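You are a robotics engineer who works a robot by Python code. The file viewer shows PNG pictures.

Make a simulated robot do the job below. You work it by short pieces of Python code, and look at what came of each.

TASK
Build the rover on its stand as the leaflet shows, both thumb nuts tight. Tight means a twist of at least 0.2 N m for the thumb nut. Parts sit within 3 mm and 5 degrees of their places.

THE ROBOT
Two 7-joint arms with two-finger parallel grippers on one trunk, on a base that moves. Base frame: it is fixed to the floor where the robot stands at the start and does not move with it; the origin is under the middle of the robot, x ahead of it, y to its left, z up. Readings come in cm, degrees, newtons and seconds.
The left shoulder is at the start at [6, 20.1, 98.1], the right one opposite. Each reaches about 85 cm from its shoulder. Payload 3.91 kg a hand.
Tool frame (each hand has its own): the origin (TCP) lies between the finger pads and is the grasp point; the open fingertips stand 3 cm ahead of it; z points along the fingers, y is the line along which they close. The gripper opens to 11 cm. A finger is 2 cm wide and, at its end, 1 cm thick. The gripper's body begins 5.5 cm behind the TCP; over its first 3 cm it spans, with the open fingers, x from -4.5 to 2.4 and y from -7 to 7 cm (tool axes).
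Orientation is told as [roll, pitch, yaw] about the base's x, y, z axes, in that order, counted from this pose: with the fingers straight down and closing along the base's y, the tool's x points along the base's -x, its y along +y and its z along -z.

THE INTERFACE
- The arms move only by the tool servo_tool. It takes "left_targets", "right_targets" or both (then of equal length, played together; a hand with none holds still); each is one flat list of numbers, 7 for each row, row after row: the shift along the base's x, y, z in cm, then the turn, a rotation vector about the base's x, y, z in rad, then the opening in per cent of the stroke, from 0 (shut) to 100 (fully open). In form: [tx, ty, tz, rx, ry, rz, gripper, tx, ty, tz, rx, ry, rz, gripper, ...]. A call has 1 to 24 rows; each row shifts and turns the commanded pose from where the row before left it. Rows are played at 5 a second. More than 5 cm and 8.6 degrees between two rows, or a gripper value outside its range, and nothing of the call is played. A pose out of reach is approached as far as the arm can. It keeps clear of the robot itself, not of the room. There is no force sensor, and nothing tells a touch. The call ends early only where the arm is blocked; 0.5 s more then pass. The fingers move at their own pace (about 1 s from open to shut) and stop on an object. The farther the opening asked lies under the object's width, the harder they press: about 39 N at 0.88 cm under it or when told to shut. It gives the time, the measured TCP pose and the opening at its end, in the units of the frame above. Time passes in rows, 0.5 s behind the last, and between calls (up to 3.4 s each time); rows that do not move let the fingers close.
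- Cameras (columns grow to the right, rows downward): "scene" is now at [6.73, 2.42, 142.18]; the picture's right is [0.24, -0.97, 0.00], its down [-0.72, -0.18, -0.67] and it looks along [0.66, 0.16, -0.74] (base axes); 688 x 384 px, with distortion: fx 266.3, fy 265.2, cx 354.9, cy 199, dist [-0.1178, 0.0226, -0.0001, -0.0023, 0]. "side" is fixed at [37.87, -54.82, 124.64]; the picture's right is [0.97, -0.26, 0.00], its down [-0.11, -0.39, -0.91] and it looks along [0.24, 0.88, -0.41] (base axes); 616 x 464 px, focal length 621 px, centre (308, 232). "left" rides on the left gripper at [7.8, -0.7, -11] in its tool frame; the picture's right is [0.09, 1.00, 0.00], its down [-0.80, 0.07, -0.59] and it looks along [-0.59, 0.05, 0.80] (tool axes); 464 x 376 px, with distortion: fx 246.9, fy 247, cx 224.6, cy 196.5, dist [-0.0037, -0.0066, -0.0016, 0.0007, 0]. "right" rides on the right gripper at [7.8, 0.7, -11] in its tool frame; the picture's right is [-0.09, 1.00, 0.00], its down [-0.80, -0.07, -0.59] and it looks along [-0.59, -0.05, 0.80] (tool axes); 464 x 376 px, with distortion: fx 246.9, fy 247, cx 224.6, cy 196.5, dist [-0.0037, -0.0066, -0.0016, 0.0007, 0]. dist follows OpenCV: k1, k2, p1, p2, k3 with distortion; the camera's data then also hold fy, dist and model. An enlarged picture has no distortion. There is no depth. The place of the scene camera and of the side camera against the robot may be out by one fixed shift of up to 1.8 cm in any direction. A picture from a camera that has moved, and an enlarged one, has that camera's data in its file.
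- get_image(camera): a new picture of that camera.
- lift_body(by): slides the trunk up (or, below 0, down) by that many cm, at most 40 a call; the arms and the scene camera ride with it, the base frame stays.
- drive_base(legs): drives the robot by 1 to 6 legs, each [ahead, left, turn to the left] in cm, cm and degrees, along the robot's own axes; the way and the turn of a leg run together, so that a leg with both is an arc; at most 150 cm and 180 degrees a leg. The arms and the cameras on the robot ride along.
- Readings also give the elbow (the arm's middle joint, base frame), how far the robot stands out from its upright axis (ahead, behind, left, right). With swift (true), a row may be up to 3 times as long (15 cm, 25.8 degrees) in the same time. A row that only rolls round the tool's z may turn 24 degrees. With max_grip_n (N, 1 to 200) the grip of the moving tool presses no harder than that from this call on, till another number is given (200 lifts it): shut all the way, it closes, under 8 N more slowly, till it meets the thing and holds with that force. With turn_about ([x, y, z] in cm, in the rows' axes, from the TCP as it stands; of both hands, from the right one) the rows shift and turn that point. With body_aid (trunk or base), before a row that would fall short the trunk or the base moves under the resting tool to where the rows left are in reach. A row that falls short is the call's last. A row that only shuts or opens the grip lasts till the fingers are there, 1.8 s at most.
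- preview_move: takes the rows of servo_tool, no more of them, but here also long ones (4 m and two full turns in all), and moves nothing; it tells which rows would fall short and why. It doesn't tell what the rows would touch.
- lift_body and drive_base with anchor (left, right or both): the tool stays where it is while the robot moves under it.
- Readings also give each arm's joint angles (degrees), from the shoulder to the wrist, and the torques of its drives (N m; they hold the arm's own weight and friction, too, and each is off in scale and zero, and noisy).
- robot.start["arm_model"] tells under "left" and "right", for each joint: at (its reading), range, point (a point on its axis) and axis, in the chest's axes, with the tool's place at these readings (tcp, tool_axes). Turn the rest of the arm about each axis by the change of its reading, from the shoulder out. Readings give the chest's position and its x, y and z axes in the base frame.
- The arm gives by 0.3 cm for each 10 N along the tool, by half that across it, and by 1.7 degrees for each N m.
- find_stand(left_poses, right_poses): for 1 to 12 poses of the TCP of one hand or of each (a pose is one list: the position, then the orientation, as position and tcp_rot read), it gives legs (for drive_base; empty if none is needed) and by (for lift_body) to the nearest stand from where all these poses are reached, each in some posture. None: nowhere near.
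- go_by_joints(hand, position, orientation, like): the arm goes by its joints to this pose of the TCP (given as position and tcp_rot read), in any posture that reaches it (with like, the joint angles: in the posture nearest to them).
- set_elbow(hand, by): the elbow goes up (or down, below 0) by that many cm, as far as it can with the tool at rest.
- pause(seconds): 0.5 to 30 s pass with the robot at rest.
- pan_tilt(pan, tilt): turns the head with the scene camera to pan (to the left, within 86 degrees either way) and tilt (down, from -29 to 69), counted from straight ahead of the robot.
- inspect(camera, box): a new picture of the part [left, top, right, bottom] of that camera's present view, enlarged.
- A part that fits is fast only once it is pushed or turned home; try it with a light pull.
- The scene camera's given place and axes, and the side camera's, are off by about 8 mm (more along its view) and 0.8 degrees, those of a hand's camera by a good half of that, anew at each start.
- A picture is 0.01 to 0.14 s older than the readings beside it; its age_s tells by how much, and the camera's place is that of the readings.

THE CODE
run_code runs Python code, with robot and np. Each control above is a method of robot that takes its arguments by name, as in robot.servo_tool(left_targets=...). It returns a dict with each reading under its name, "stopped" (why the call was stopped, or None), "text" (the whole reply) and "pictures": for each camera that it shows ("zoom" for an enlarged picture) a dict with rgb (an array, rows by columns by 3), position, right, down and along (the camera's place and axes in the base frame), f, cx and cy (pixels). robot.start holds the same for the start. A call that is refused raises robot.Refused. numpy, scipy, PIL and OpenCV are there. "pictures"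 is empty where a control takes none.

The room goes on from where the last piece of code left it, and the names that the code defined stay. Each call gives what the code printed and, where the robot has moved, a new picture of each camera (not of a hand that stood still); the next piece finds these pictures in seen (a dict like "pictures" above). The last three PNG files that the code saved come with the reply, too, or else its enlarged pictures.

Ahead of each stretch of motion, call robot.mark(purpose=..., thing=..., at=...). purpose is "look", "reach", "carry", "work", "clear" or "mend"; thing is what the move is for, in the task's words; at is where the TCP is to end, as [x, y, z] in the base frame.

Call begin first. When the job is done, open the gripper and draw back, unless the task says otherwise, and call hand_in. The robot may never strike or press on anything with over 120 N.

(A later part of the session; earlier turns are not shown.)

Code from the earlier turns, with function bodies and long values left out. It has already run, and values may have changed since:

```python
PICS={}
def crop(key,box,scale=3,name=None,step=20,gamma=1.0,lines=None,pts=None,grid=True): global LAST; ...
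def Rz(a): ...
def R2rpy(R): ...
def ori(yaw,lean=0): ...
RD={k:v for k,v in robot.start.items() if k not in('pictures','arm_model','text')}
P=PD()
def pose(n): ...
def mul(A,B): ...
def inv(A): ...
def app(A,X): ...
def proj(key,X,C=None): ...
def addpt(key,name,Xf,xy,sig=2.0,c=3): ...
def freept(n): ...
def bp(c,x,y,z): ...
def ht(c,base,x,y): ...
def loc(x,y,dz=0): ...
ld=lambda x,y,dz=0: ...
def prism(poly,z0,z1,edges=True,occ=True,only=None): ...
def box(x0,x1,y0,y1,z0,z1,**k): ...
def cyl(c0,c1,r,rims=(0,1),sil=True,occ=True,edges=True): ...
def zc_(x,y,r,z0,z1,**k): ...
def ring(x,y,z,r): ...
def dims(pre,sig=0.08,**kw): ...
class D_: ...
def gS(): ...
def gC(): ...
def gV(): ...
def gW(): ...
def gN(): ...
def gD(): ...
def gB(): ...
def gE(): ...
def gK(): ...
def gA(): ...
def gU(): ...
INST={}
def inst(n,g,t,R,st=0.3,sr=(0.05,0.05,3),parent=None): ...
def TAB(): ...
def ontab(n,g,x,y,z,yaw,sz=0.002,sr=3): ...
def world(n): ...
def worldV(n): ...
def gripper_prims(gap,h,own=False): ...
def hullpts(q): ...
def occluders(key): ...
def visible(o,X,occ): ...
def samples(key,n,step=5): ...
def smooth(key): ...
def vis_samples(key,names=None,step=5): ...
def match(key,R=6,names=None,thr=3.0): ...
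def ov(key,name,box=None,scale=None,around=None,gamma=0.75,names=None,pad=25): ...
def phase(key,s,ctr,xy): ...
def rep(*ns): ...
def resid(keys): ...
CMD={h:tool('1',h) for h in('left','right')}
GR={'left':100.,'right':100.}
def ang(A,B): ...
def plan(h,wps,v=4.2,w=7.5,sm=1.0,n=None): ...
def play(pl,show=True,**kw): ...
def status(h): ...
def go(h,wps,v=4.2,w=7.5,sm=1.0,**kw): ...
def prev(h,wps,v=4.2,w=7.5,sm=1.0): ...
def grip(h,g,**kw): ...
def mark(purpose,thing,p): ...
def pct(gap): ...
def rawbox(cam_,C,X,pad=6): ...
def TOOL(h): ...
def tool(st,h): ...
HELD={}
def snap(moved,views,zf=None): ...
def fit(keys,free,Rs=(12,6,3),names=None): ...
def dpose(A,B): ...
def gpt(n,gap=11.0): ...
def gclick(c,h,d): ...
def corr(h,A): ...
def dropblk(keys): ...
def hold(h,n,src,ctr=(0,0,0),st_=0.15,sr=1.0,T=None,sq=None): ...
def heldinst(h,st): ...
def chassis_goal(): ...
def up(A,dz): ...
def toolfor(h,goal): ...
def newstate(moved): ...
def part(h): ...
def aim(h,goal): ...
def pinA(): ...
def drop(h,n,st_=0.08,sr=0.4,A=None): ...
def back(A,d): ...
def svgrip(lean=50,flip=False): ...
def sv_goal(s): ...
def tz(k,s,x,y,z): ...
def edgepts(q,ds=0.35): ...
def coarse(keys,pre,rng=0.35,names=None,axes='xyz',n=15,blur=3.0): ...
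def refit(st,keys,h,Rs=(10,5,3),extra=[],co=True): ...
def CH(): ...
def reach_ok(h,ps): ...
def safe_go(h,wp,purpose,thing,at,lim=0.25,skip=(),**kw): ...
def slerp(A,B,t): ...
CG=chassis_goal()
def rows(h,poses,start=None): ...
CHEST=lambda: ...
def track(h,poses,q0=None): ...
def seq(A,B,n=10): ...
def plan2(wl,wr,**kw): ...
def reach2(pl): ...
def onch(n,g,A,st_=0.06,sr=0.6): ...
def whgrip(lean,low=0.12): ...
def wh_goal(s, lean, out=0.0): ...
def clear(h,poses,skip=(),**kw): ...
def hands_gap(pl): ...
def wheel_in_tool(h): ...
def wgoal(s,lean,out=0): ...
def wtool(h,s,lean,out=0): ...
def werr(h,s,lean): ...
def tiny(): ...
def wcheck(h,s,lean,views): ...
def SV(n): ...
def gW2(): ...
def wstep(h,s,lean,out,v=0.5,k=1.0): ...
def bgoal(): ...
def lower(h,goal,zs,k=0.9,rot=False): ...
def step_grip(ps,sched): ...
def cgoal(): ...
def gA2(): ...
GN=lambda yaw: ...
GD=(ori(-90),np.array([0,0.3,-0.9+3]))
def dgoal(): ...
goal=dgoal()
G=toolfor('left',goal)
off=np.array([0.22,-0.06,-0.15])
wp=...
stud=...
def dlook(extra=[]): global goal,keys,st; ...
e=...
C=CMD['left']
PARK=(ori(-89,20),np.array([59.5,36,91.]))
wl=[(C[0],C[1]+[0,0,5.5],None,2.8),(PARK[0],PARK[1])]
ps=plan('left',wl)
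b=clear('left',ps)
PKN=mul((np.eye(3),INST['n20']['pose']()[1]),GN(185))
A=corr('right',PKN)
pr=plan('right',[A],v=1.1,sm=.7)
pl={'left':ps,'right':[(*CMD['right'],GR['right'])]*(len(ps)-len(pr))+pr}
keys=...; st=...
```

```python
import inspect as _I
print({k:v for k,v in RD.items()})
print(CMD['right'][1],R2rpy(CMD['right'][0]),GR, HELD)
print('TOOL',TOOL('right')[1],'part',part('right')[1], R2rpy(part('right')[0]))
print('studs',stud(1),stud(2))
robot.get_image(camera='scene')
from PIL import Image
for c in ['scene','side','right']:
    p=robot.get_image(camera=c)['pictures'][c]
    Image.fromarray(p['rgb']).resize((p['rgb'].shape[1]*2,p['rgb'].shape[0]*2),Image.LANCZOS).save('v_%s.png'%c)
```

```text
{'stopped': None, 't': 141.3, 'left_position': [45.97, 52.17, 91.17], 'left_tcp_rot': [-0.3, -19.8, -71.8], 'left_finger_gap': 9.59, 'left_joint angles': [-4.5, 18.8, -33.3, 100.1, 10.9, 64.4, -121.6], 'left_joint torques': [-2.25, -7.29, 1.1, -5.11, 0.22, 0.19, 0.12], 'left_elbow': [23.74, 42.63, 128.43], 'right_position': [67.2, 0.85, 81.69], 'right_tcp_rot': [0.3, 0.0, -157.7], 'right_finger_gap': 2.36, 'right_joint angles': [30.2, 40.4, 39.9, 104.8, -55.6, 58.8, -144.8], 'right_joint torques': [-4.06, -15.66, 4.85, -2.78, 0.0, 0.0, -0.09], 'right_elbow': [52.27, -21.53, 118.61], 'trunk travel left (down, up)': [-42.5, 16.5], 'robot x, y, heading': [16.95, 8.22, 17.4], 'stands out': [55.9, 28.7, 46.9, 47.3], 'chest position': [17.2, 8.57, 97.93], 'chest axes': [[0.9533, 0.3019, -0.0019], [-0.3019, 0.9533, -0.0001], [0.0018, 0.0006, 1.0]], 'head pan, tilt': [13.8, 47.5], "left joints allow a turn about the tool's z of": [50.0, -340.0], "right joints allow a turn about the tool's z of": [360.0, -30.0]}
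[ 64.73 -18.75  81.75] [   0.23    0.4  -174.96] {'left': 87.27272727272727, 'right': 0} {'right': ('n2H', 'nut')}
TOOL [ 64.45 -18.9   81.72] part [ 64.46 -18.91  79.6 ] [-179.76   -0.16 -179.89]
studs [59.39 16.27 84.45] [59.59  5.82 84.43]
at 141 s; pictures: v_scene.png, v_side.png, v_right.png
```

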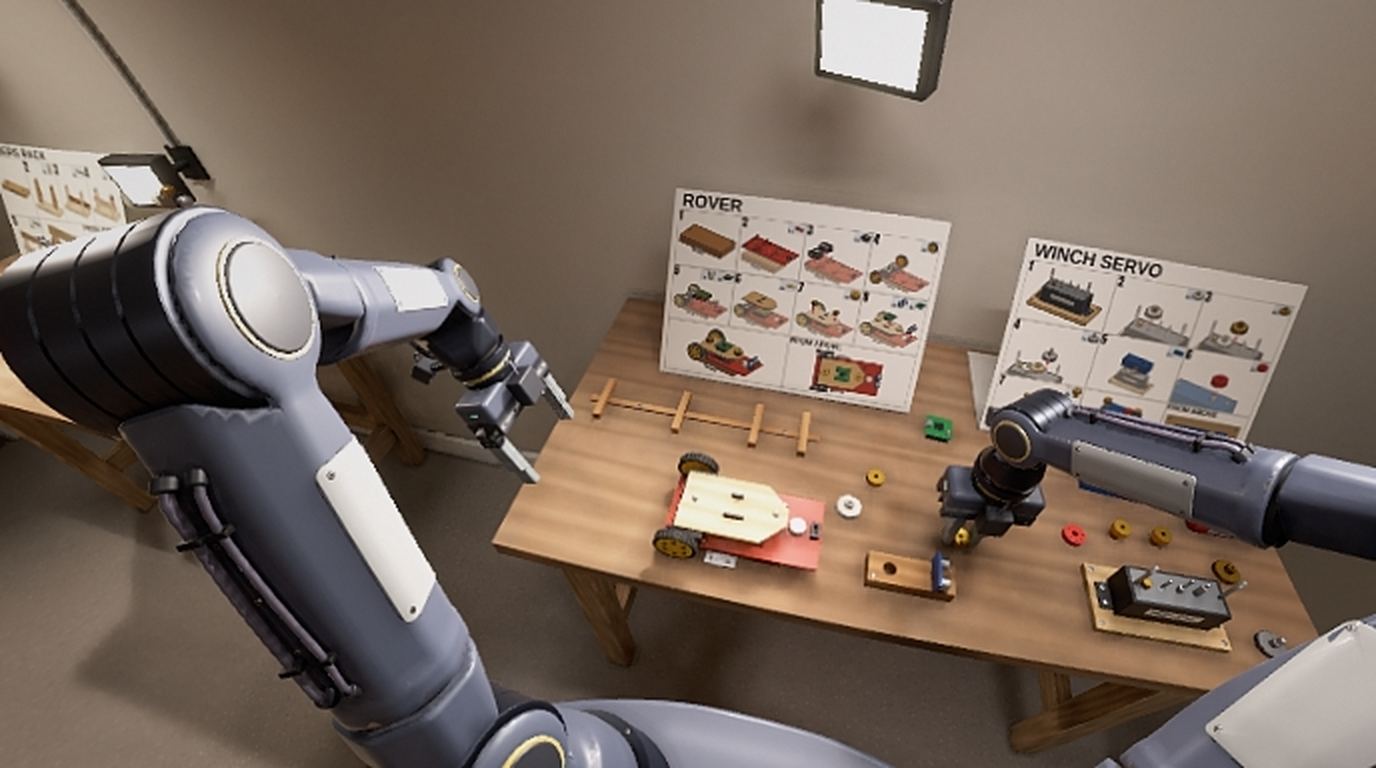

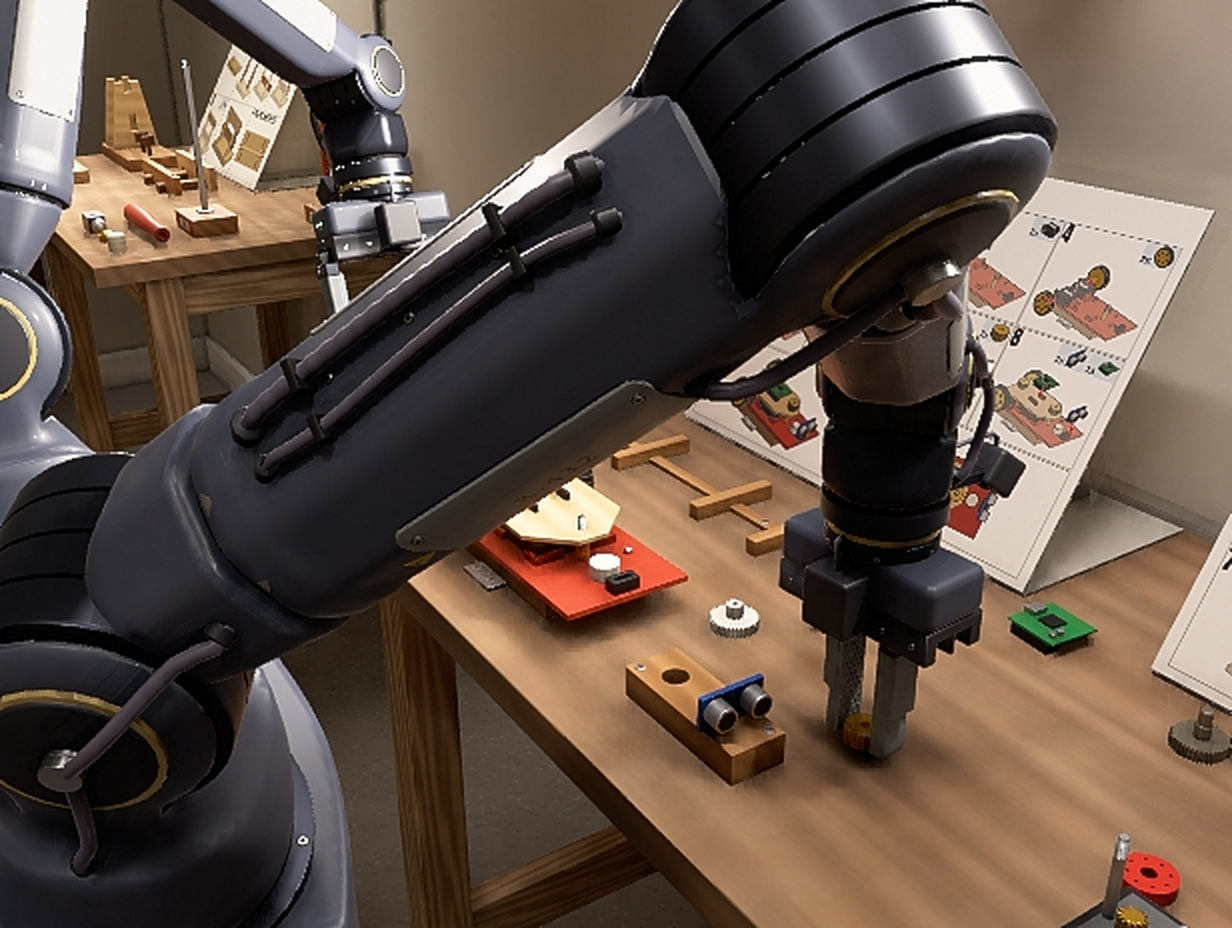

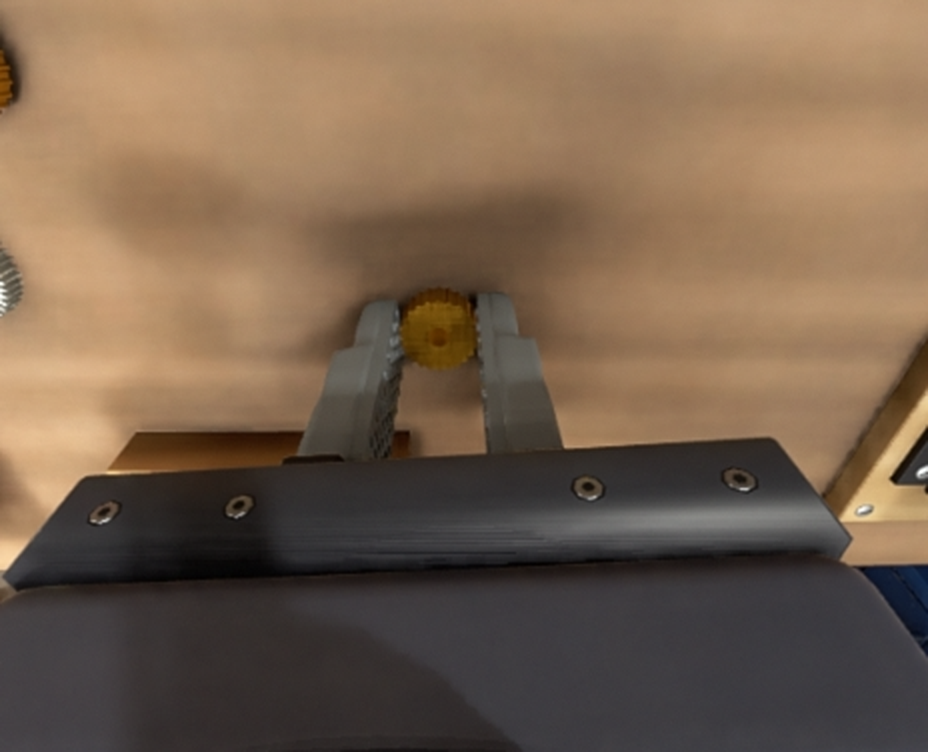

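```python
h='right'; C=CMD[h]
S1=stud(1)
o=pose('o_n2H'); print('o',o[1],R2rpy(o[0]))
YAW=225
def nutcmd(yaw,pbot,off=np.zeros(3)):
    R=ori(yaw); return np.array(pbot)+[0,0,1.5]-R@o[1]-off
off=TOOL(h)[1]-C[1]; print(off)
pH=nutcmd(YAW,S1+[0,0,0.5],off*[0.5,0.5,1]); print(pH)
wp=[(ori(185),C[1]+[0,0,3.0],0,2.5),(ori(190),[64.3,-14,90.0],0),(ori(YAW-3),[pH[0],pH[1]-2.5,90.3],0),(ori(YAW),pH+[0,0,0.8],0,2.0),(ori(YAW),pH,0,1.0)]
ps=plan(h,wp,v=3.8); clear(h,ps); print(reach_ok(h,ps))
tr=track(h,ps); print(tr[-1])
turn=[(ori(YAW-a),pH+[0,0,-1.4],35) for a in range(0,331,15)]
sv=CMD[h]; CMD[h]=(ori(YAW),pH); clear(h,turn,held=False,gap=3.9,thr=3); CMD[h]=sv
```

```text
o [ 0.01 -0.    2.12] [   0.01    0.13 -175.  ]
[-0.28 -0.15 -0.03]
[59.52 16.34 88.6 ]
15 rows; clearance {('table', 'tip'): (0.92, 0.5), ('table', 'held'): (0.35, 0.5), ('ch', 'held'): (0.68, 15.0)}
True
(array([ -15.,   66.,   55.,   81.,  -61.,   82., -144.]), np.float64(0.0), np.float64(0.0), 28)
23 rows; clearance {('ch', 'tip'): (1.3, 7.5), ('svA', 'tip'): (1.23, 19.5), ('svB', 'tip'): (1.17, 2.0), ('whA', 'tip'): (1.81, 11.5), ('deck', 'tip'): (0.74, 1.0), ('ch', 'finger'): (1.6, 23.0), ('whA', 'finger'): (1.46, 20.5), ('whB', 'tip'): (1.6, 11.5), ('batt', 'tip'): (1.55, 20.0), ('whB', 'finger'): (1.31, 8.0), ('deck', 'finger'): (1.77, 1.0), ('stand', 'tip'): (2.85, 1.0), ('svA', 'finger'): (2.95, 1.5), ('svB', 'finger'): (2.88, 23.0)}
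at 141 s; pictures: scene, side
```

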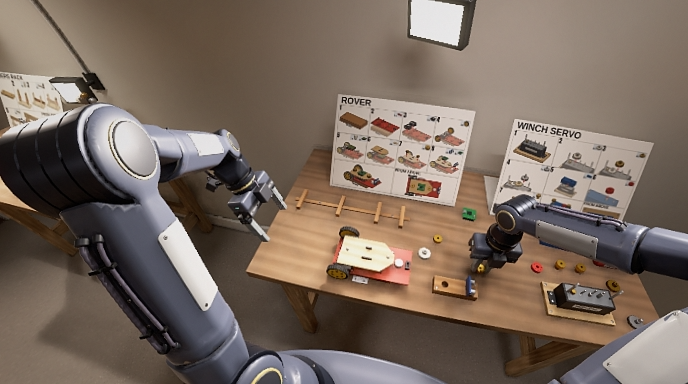

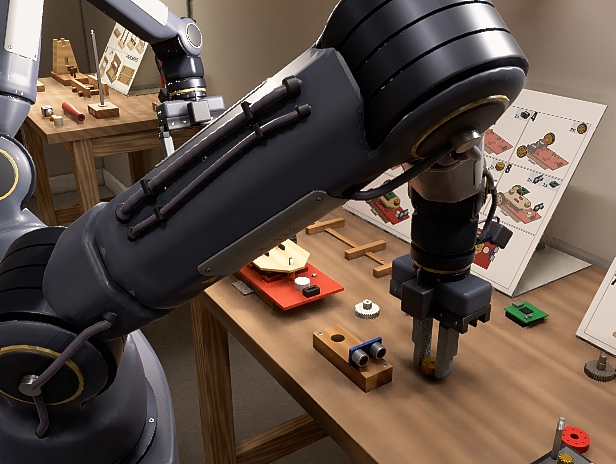

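```python
YAW=236
pH=nutcmd(YAW,S1+[0,0,0.5],off*[0.5,0.5,1])
wp=[(ori(185),C[1]+[0,0,3.0],0,2.5),(ori(192),[64.3,-14,90.0],0),(ori(YAW-3),[pH[0],pH[1]-2.5,90.3],0),(ori(YAW),pH+[0,0,0.8],0,2.0),(ori(YAW),pH,0,1.0)]
if safe_go(h,wp,'carry','thumb nut',pH,v=3.8):
    st,keys=snap(['right'],{'right':['n2H','deck'],'left':['ch','whA','whB','deck','n2H'],'side':['ch','whA','whB','n2H'],'scene':['ch','whA','whB','n2H']})
    refit(st,keys,h,extra=['o_n2H.x','o_n2H.z'])
    print(part(h)[1]-stud(1),R2rpy(part(h)[0]))
    ov(keys[0],'a.png',around=['n2H@'+st],pad=140); ov(keys[1],'b.png',around=['n2H@'+st],pad=200); ov(keys[2],'c.png',around=['n2H@'+st],pad=120)
```

```text
15 rows; clearance {('table', 'tip'): (0.92, 0.5), ('table', 'held'): (0.35, 0.5), ('ch', 'held'): (0.68, 15.0)}
t 145.2 right cmd [59.52 16.34 88.6 ] read-cmd [-0.02 -0.15  0.14] [ 0.   0.  -0.2] gap 2.36 q [-16.5, 63.1, 49.4, 82.2, -56.4, 78.7, -156.2] tq [-4.87, -17.68, 5.68, -2.52, -0.03, -0.13, -0.09] chest z 98.11
coarse [-0.08  0.08 -0.03]
R64 {'stand': (124, 0.43), 'ch': (362, 0.48), 'svA': (109, 0.81), 'svB': (214, 0.77), 'whB': (36, 0.72), 'deck': (298, 0.68), 'n2H@64': (98, 0.95)}
L64 {'stand': (68, 0.49), 'ch': (384, 0.44), 'svA': (169, 0.42), 'svB': (166, 0.6), 'whA': (92, 1.25), 'whB': (154, 1.5), 'deck': (140, 0.26), 'n2H@64': (20, 0.39)}
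D64 {'stand': (123, 0.53), 'ch': (519, 0.45), 'svA': (65, 0.5), 'svB': (21, 0.11), 'whA': (235, 0.52), 'whB': (92, 0.98), 'batt': (37, 0.66), 'cas': (86, 0.59), 'deck': (386, 0.7), 'n2H@64': (84, 0.45)}
S64 {'stand': (85, 0.26), 'ch': (240, 0.39), 'svA': (45, 0.54), 'svB': (3, 0.96), 'whA': (244, 0.4), 'batt': (14, 0.16), 'cas': (49, 0.31), 'deck': (265, 0.28), 'n2H@64': (23, 0.47)}
true-cmd ([-0.057, -0.057, 0.152], [0.11, 0.13, -0.24])
[0.07 0.01 2.11] [ 179.84   -0.13 -129.24]
a.png = ('R64', 119, 237, np.float64(1.89))
b.png = ('L64', 81, 106, np.float64(2.73))
c.png = ('D64', 153, 0, 4)
at 145 s; pictures: scene, right, side, a.png, b.png, c.png
```

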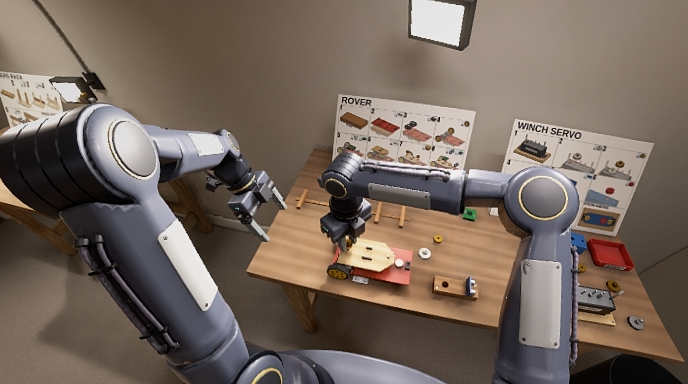

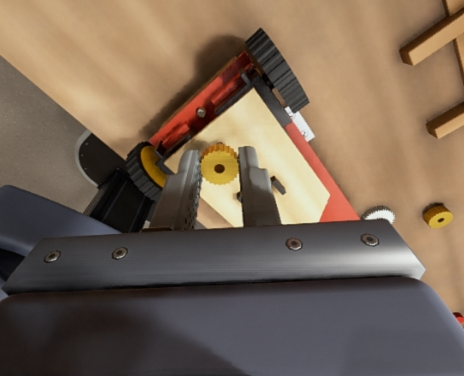

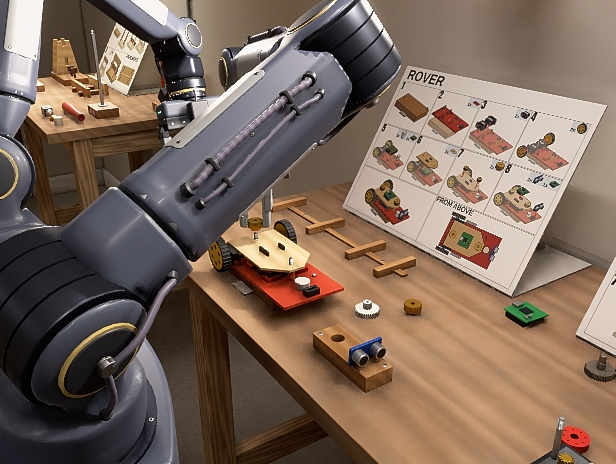

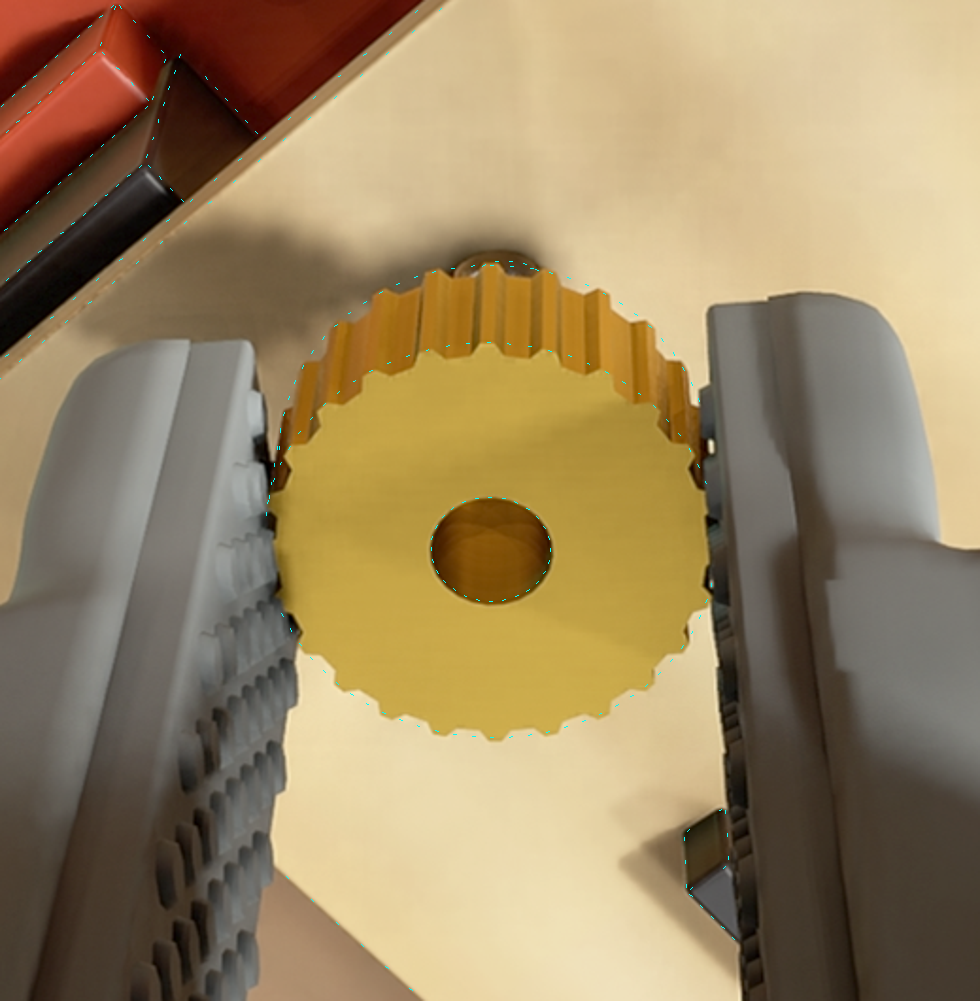

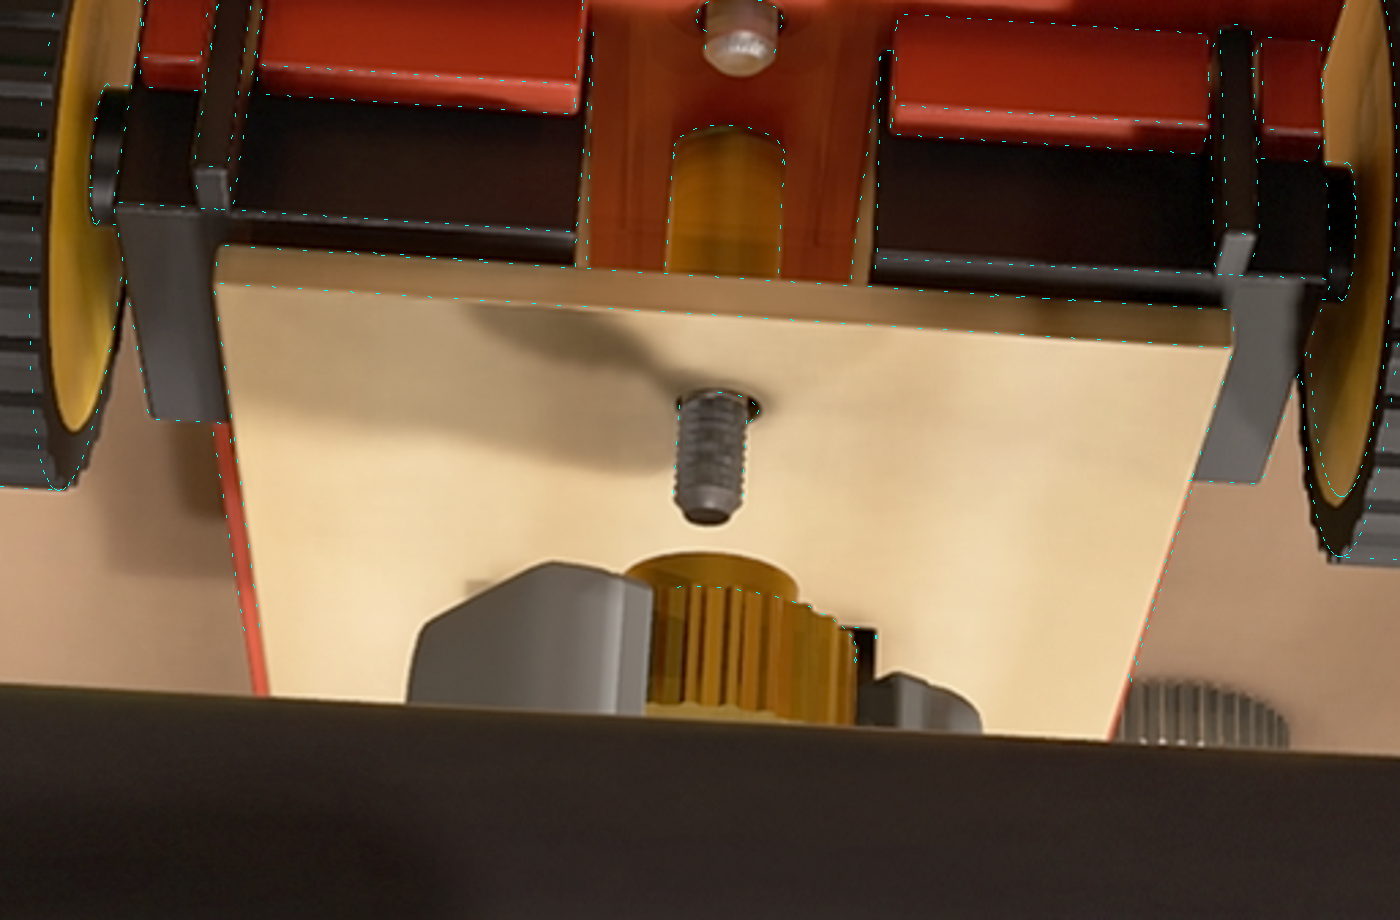

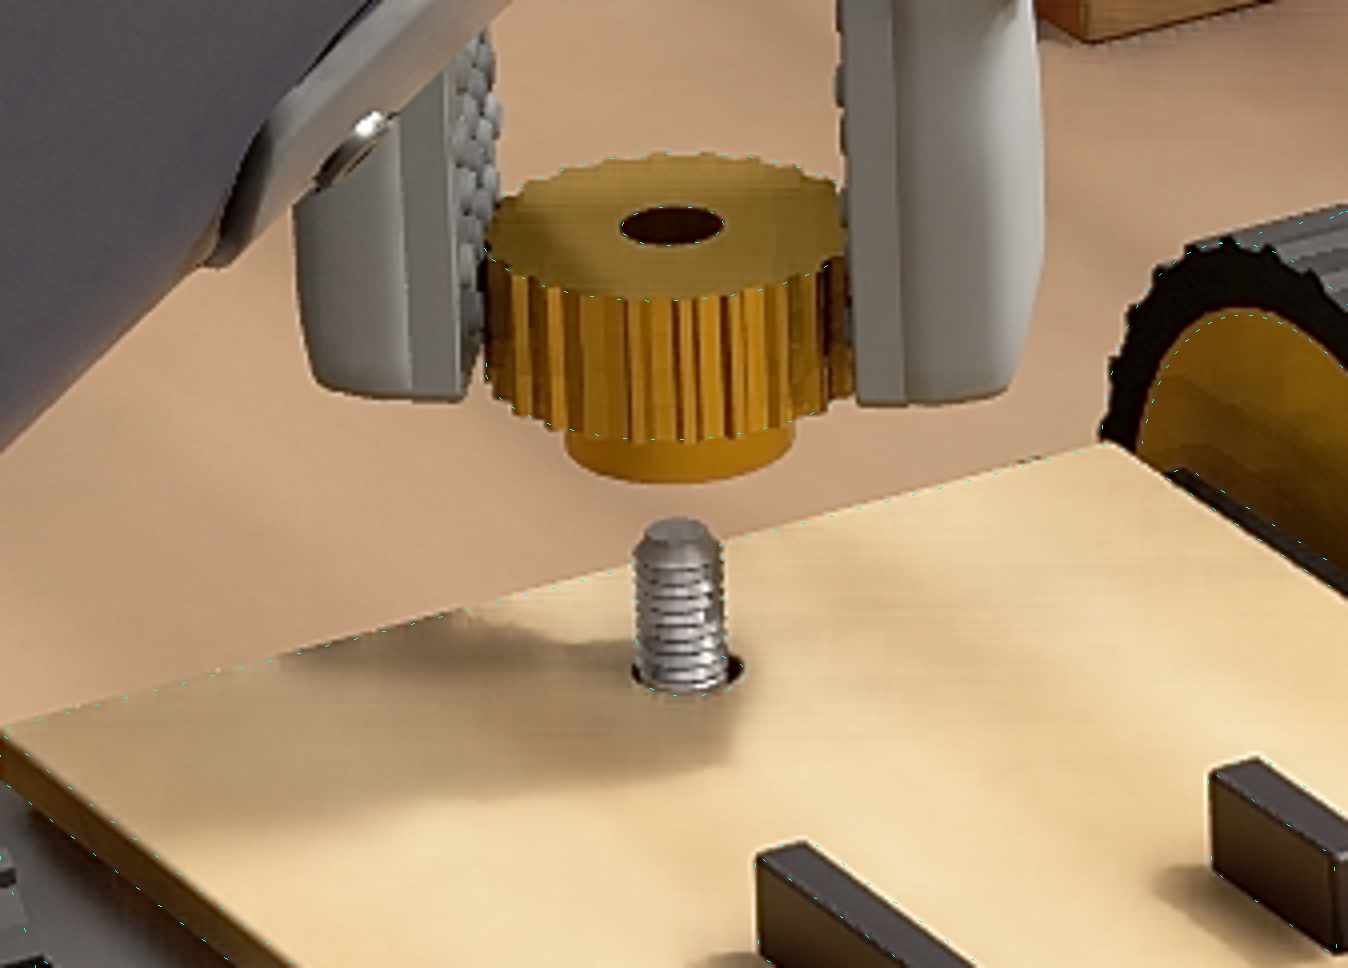

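```python
goal=(part(h)[0],stud(1))
mark('carry','thumb nut',CMD[h][1]+[0,0,-1.0])
lower(h,goal,[1.75,1.45,1.2,1.05],k=0.85)
def nutsnap(n,i,views=None,co=True):
    global st,keys
    st,keys=snap(['right'],views or {'right':[n,'deck'],'left':['ch','whA','whB','deck',n],'side':['ch','whA','whB',n],'scene':['ch','whA','whB',n]})
    refit(st,keys,h,extra=['o_%s.x'%n,'o_%s.z'%n],co=co)
    print('nut-stud',part(h)[1]-stud(i),R2rpy(part(h)[0]),'o',pose('o_'+n)[1])
nutsnap('n2H',1)
ov(keys[1],'b.png',around=['n2H@'+st],pad=120); ov(keys[2],'c.png',around=['n2H@'+st],pad=100)
```

```text
t 146.2 right cmd [59.46 16.33 87.54] read-cmd [-0.1  -0.38  0.41] [ 0.14  0.03 -0.2 ] gap 2.36 q [-16.2, 63.5, 49.0, 83.0, -56.9, 77.7, -155.8] tq [-3.39, -12.64, 2.64, -1.2, -0.2, -0.36, -0.05] chest z 98.13
coarse [-0.1   0.08  0.12]
R65 {'stand': (123, 0.47), 'ch': (367, 0.45), 'svA': (116, 0.91), 'svB': (207, 0.83), 'whB': (64, 0.57), 'deck': (293, 0.82), 'n2H@65': (106, 0.96)}
L65 {'stand': (67, 0.37), 'ch': (381, 0.52), 'svA': (169, 0.45), 'svB': (169, 0.61), 'whA': (94, 1.07), 'whB': (154, 1.52), 'deck': (136, 0.25), 'n2H@65': (42, 0.47)}
D65 {'stand': (121, 0.54), 'ch': (514, 0.44), 'svA': (65, 0.51), 'svB': (21, 0.11), 'whA': (228, 0.5), 'whB': (90, 0.98), 'batt': (37, 0.64), 'cas': (86, 0.59), 'deck': (376, 0.67), 'n2H@65': (85, 0.43)}
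S65 {'stand': (81, 0.32), 'ch': (239, 0.39), 'svA': (45, 0.51), 'whA': (244, 0.35), 'batt': (14, 0.18), 'cas': (48, 0.37), 'deck': (254, 0.31), 'n2H@65': (22, 0.33)}
true-cmd ([-0.123, -0.211, 0.568], [0.19, 0.02, -0.26])
nut-stud [-0.05 -0.15  1.48] [ 179.87    0.   -129.26] o [-0.01 -0.    2.18]
b.png = ('L65', 159, 160, np.float64(3.55))
c.png = ('D65', 173, 0, 4)
at 146 s; pictures: scene, right, side, b.png, c.png
```

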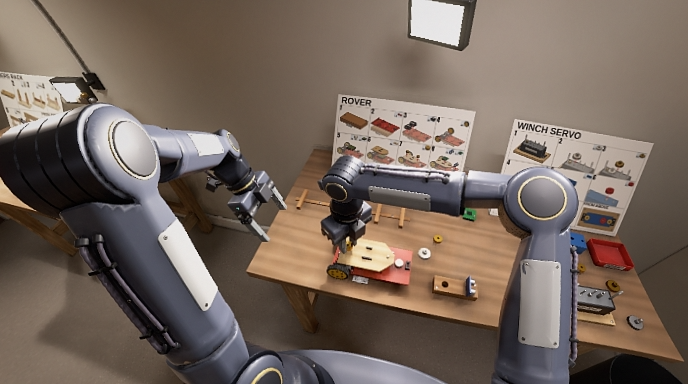

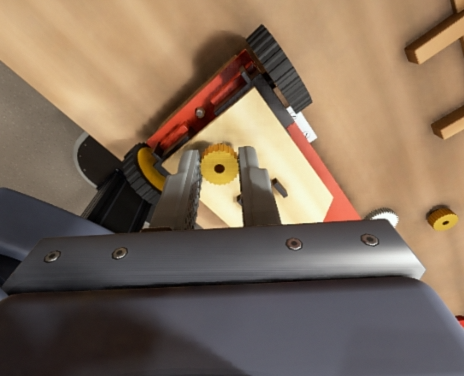

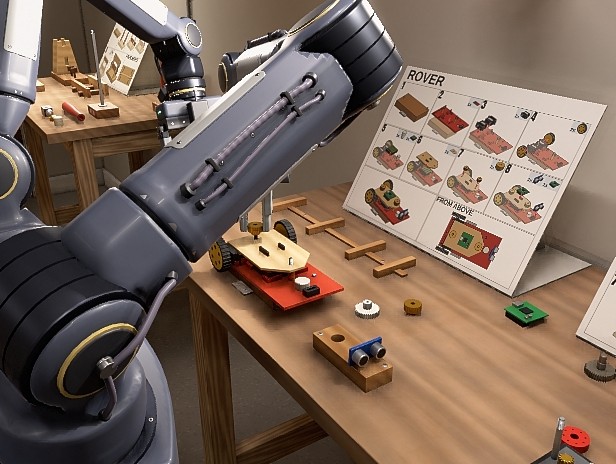

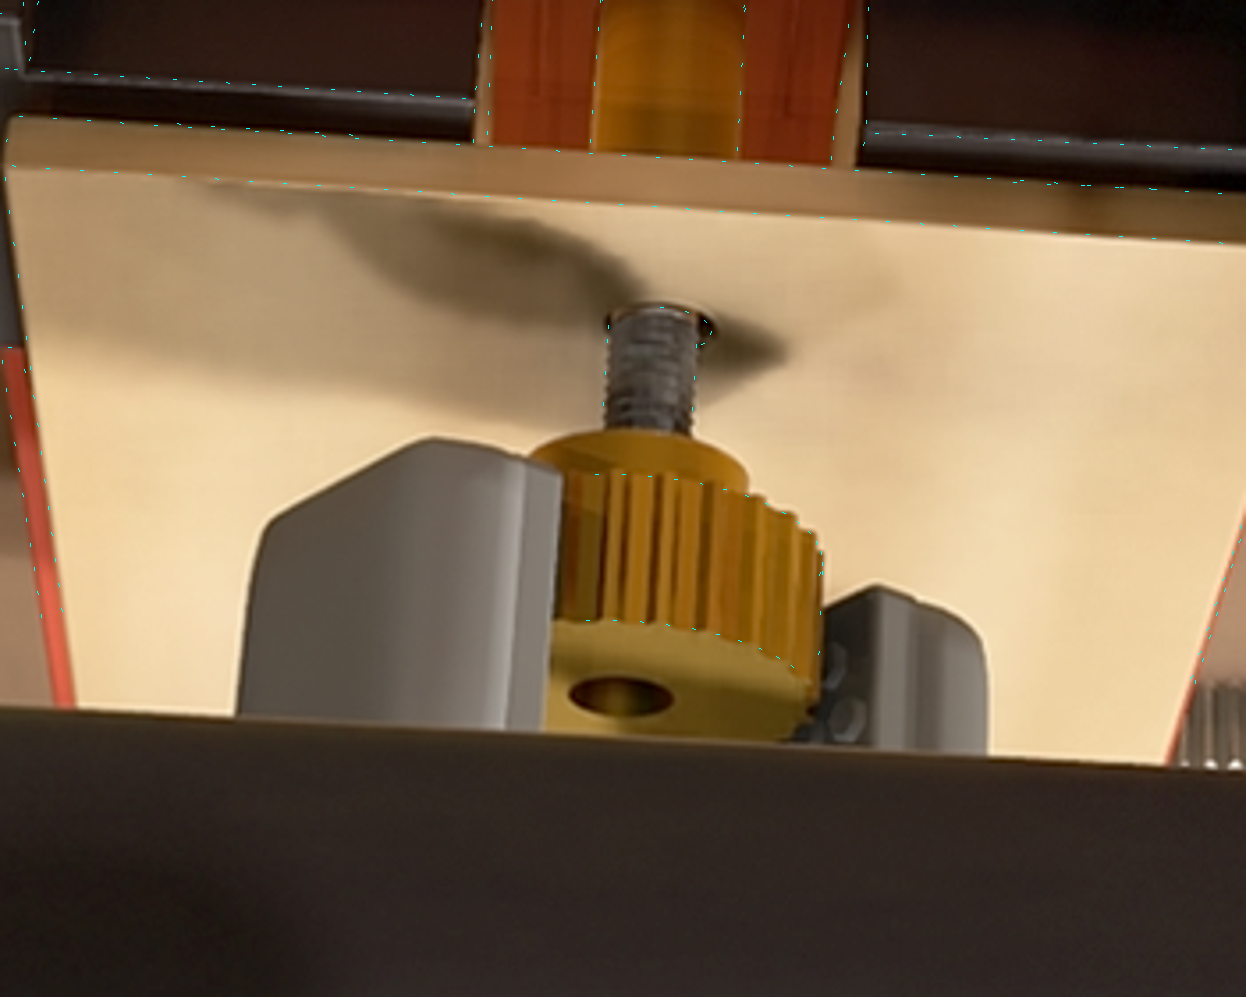

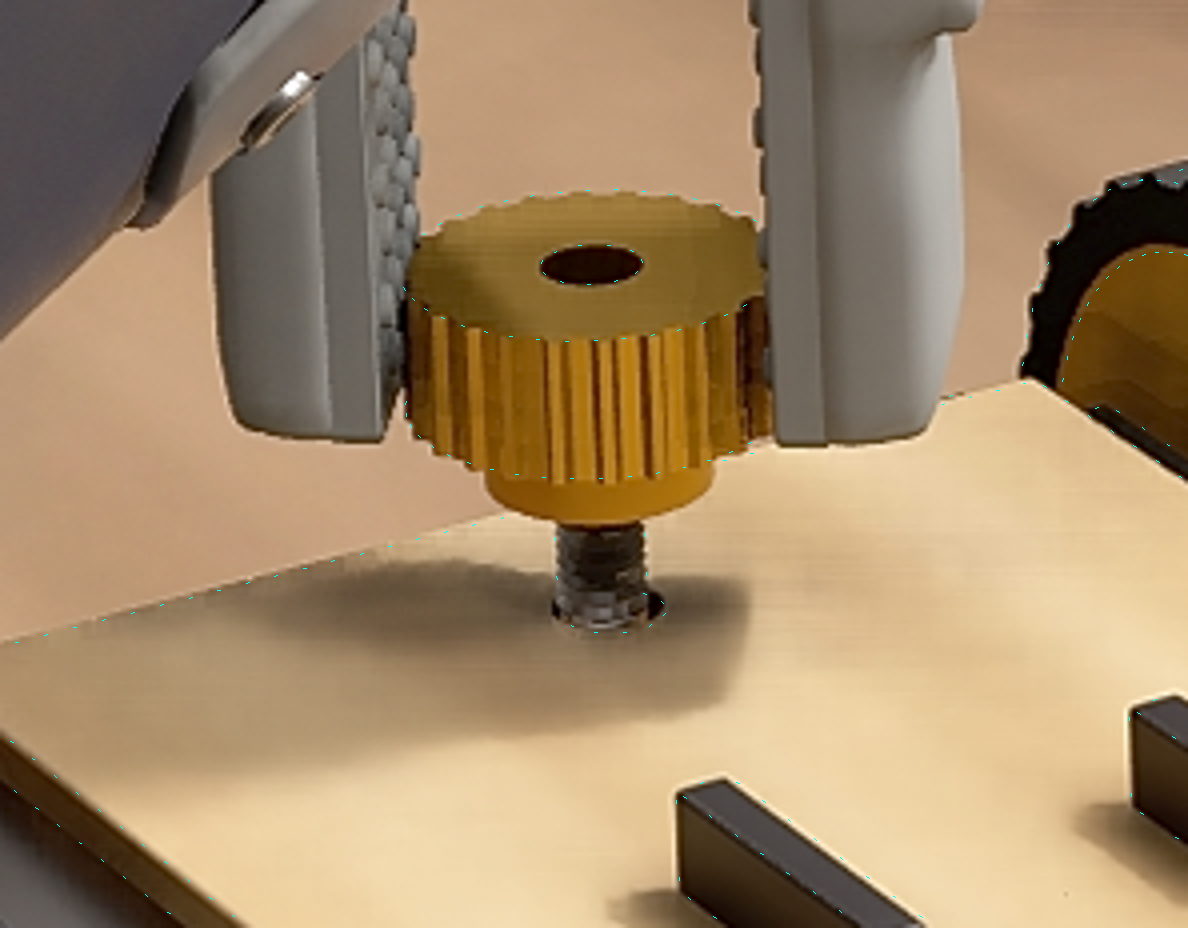

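```python
C=CMD[h]
play({h:[(C[0],C[1]+d,0) for d in ([0.02,0.08,0.25],[0.04,0.17,0.25],[0.04,0.17,0.1])]})
nutsnap('n2H',1)
ov(keys[1],'b.png',around=['n2H@'+st],pad=120); ov(keys[2],'c.png',around=['n2H@'+st],pad=100)
```

```text
t 147.1 right cmd [59.5  16.5  87.64] read-cmd [-0.21 -0.41 -0.11] [ 0.06  0.08 -0.2 ] gap 2.36 q [-16.3, 63.8, 48.7, 82.8, -57.0, 77.5, -155.8] tq [-4.5, -17.21, 5.14, -2.74, -0.17, -0.01, -0.05] chest z 98.1
coarse [-0.    0.05  0.18]
R66 {'stand': (120, 0.38), 'ch': (362, 0.45), 'svA': (102, 0.88), 'svB': (211, 0.85), 'whB': (37, 0.19), 'deck': (285, 0.8), 'n2H@66': (104, 0.8)}
L66 {'stand': (69, 0.53), 'ch': (378, 0.45), 'svA': (170, 0.46), 'svB': (166, 0.55), 'whA': (95, 1.12), 'whB': (151, 1.5), 'deck': (136, 0.2), 'n2H@66': (59, 0.63)}
D66 {'stand': (122, 0.53), 'ch': (514, 0.46), 'svA': (61, 0.48), 'svB': (20, 0.12), 'whA': (221, 0.55), 'whB': (91, 1.03), 'batt': (37, 0.59), 'cas': (86, 0.57), 'deck': (373, 0.66), 'n2H@66': (84, 0.4)}
S66 {'stand': (83, 0.24), 'ch': (236, 0.38), 'svA': (45, 0.5), 'whA': (244, 0.41), 'batt': (14, 0.17), 'cas': (49, 0.3), 'deck': (255, 0.28), 'n2H@66': (23, 0.3)}
true-cmd ([-0.053, -0.268, 0.201], [0.14, 0.14, -0.22])
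nut-stud [ 0.05 -0.05  1.22] [ 179.81   -0.11 -129.22] o [-0.02 -0.    2.17]
b.png = ('L66', 161, 150, np.float64(3.43))
c.png = ('D66', 175, 0, 4)
at 147 s; pictures: scene, right, side, b.png, c.png
```

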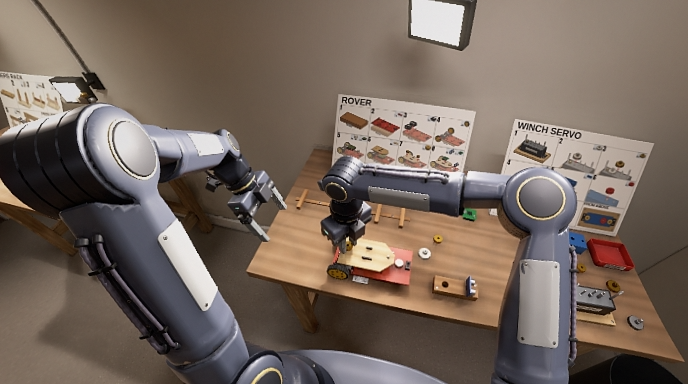

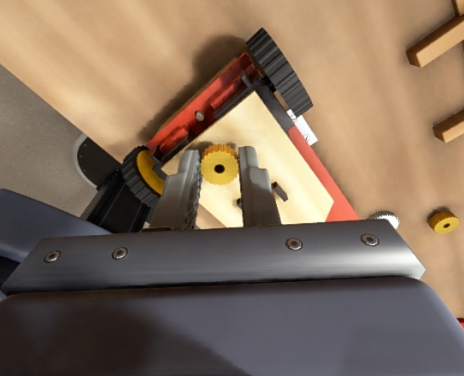

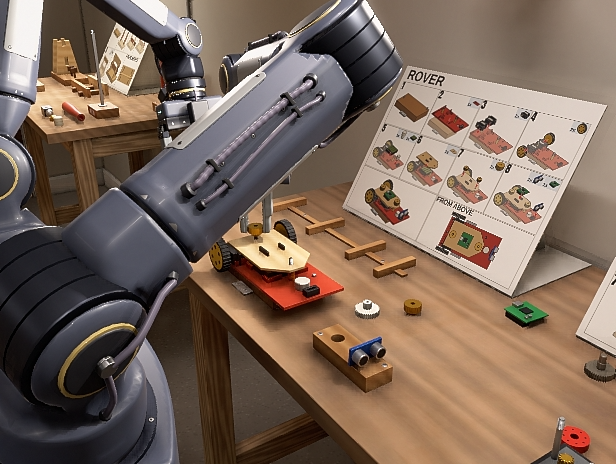

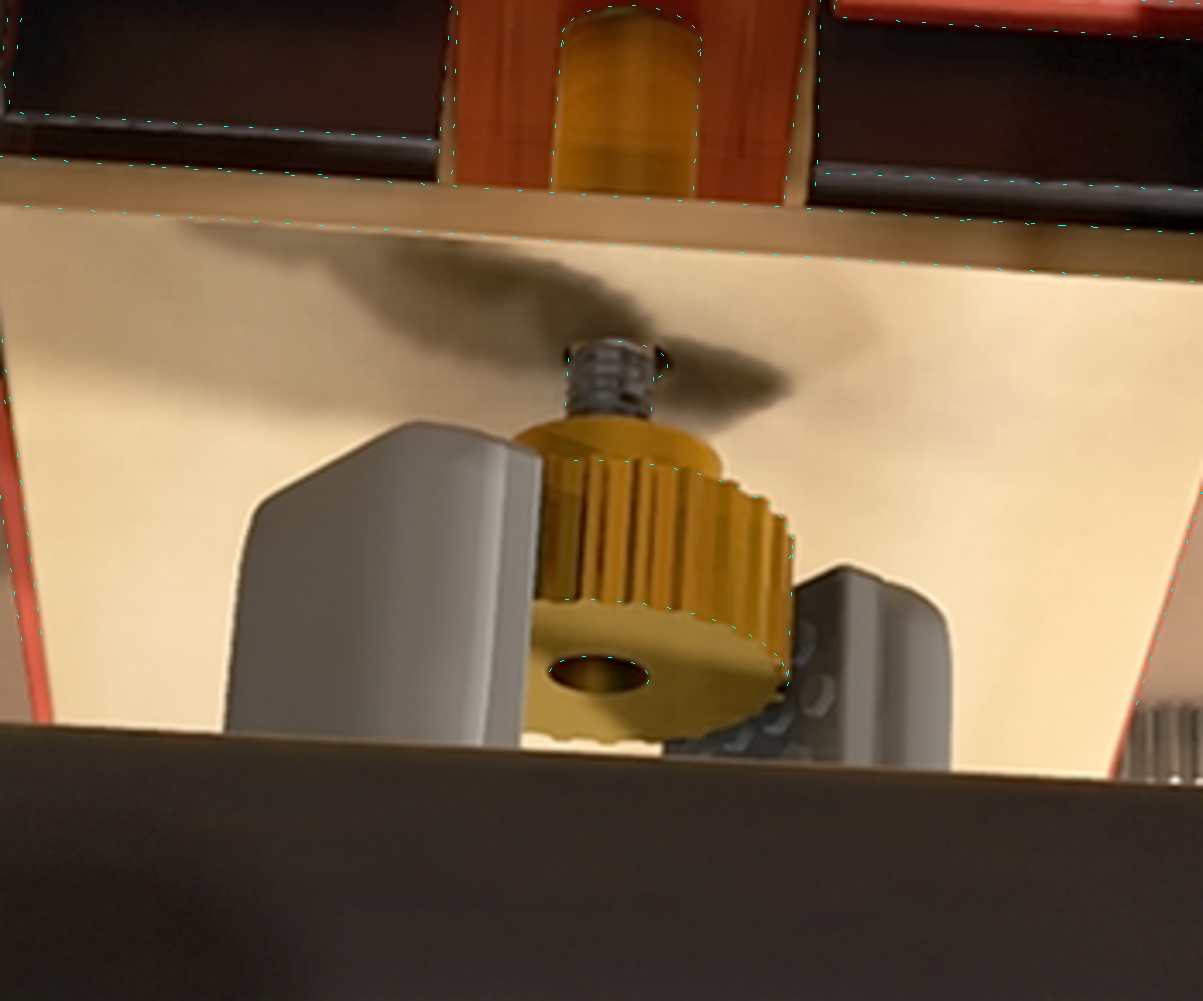

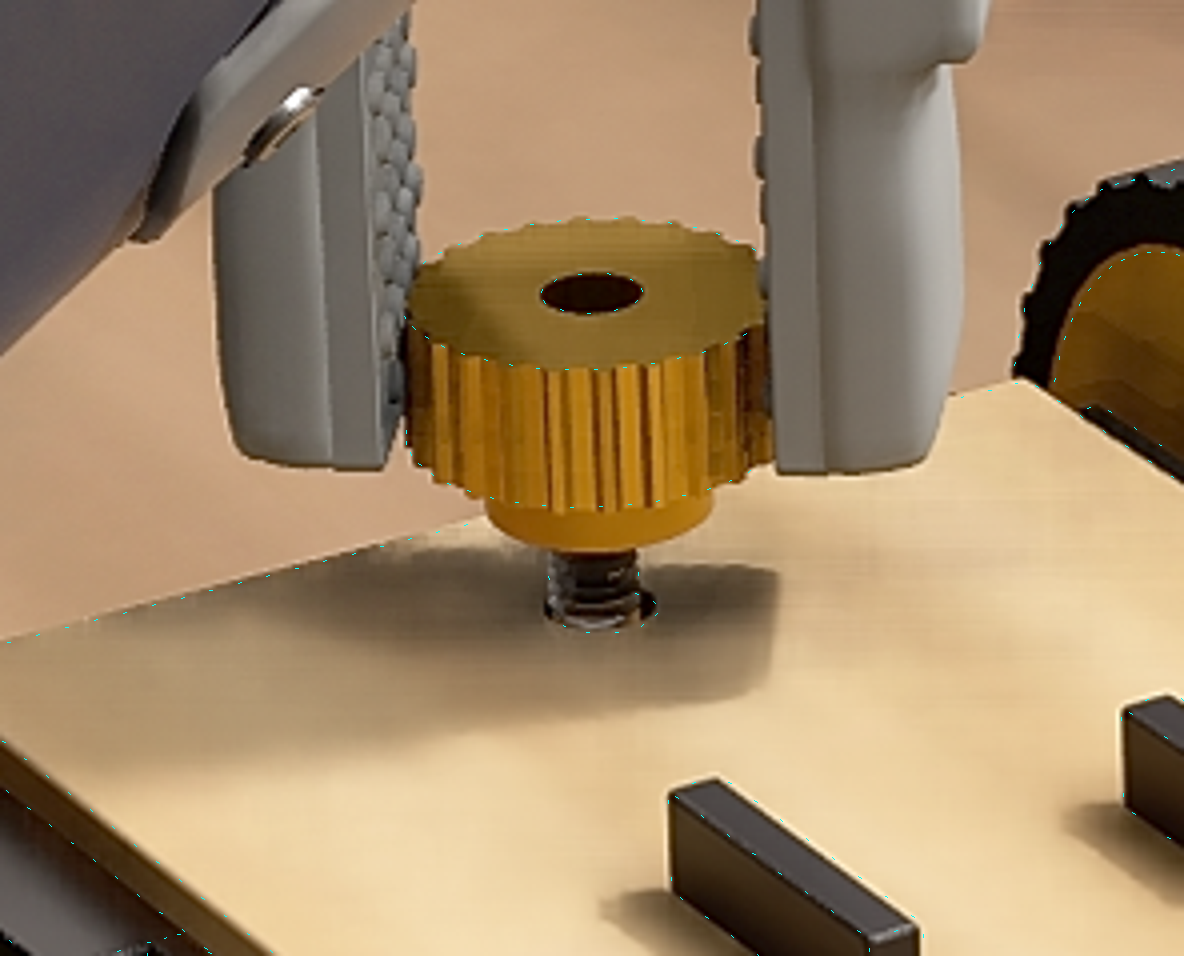

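```python
YW={'right':236.0}
def turn(h,deg,dz=0,dxy=(0,0),g=None,step=24,show=True,pre=[],**kw):
    n=int(np.ceil(abs(deg)/step-1e-6)); C=CMD[h]; g=GR[h] if g is None else g
    ps=[(Rz(-deg*(i+1)/n)@C[0],C[1]+np.array([dxy[0],dxy[1],dz])*(i+1)/n,g) for i in range(n)]
    r=play({h:ps},show=show,**kw); YW[h]-=deg; return r
mark('work','thumb nut',CMD[h][1]+[0,0,-0.3])
C=CMD[h]
ps=[(C[0],C[1]+[0,0,-0.12],0)]+[(Rz(-23.8*(i+1))@C[0],C[1]+[0,0,-0.12-0.012*(i+1)],0) for i in range(13)]
print(robot.preview_move(right_targets=rows(h,ps))['text'])
try:
    play({h:ps}); YW[h]-=23.8*13
    nutsnap('n2H',1)
    ov(keys[1],'b.png',around=['n2H@'+st],pad=120); ov(keys[2],'c.png',around=['n2H@'+st],pad=100)
except robot.Refused as e: print('refused',e)
```

```text
every row is in reach
t 150.4 right cmd [59.5  16.5  87.36] read-cmd [-0.09 -0.1   0.03] [-0.03  0.1  -0.1 ] gap 2.35 q [-54.3, 54.0, -15.1, 82.8, -2.7, 58.3, 119.3] tq [-3.71, -18.97, -1.18, -5.96, -0.36, -0.41, 0.03] chest z 98.08
coarse [-0.03 -0.03 -0.  ]
R67 {'stand': (21, 0.42), 'ch': (126, 0.74), 'svA': (56, 1.24), 'svB': (129, 0.9), 'whB': (11, 0.7), 'deck': (135, 1.83), 'n2H@67': (97, 0.96)}
L67 {'stand': (68, 1.22), 'ch': (360, 0.61), 'svA': (172, 0.62), 'svB': (167, 0.73), 'whA': (85, 1.57), 'whB': (138, 0.93), 'deck': (131, 0.75), 'n2H@67': (86, 0.63)}
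D67 {'stand': (118, 0.48), 'ch': (441, 0.86), 'svA': (60, 1.01), 'svB': (20, 0.99), 'whA': (277, 1.43), 'whB': (86, 1.66), 'batt': (35, 1.17), 'cas': (73, 1.37), 'deck': (359, 1.21), 'n2H@67': (60, 0.65)}
S67 {'stand': (70, 0.56), 'ch': (214, 0.3), 'svA': (45, 0.32), 'whA': (243, 0.52), 'batt': (14, 0.33), 'cas': (49, 0.41), 'deck': (235, 0.35)}
true-cmd ([-0.09, -0.183, 0.064], [-0.14, 0.24, 0.63])
nut-stud [0.03 0.01 0.79] [179.74  -0.22 -77.77] o [-0.03 -0.    2.19]
b.png = ('L67', 166, 130, np.float64(3.22))
c.png = ('D67', 174, 0, np.float64(3.94))
at 150 s; pictures: scene, right, side, b.png, c.png
```

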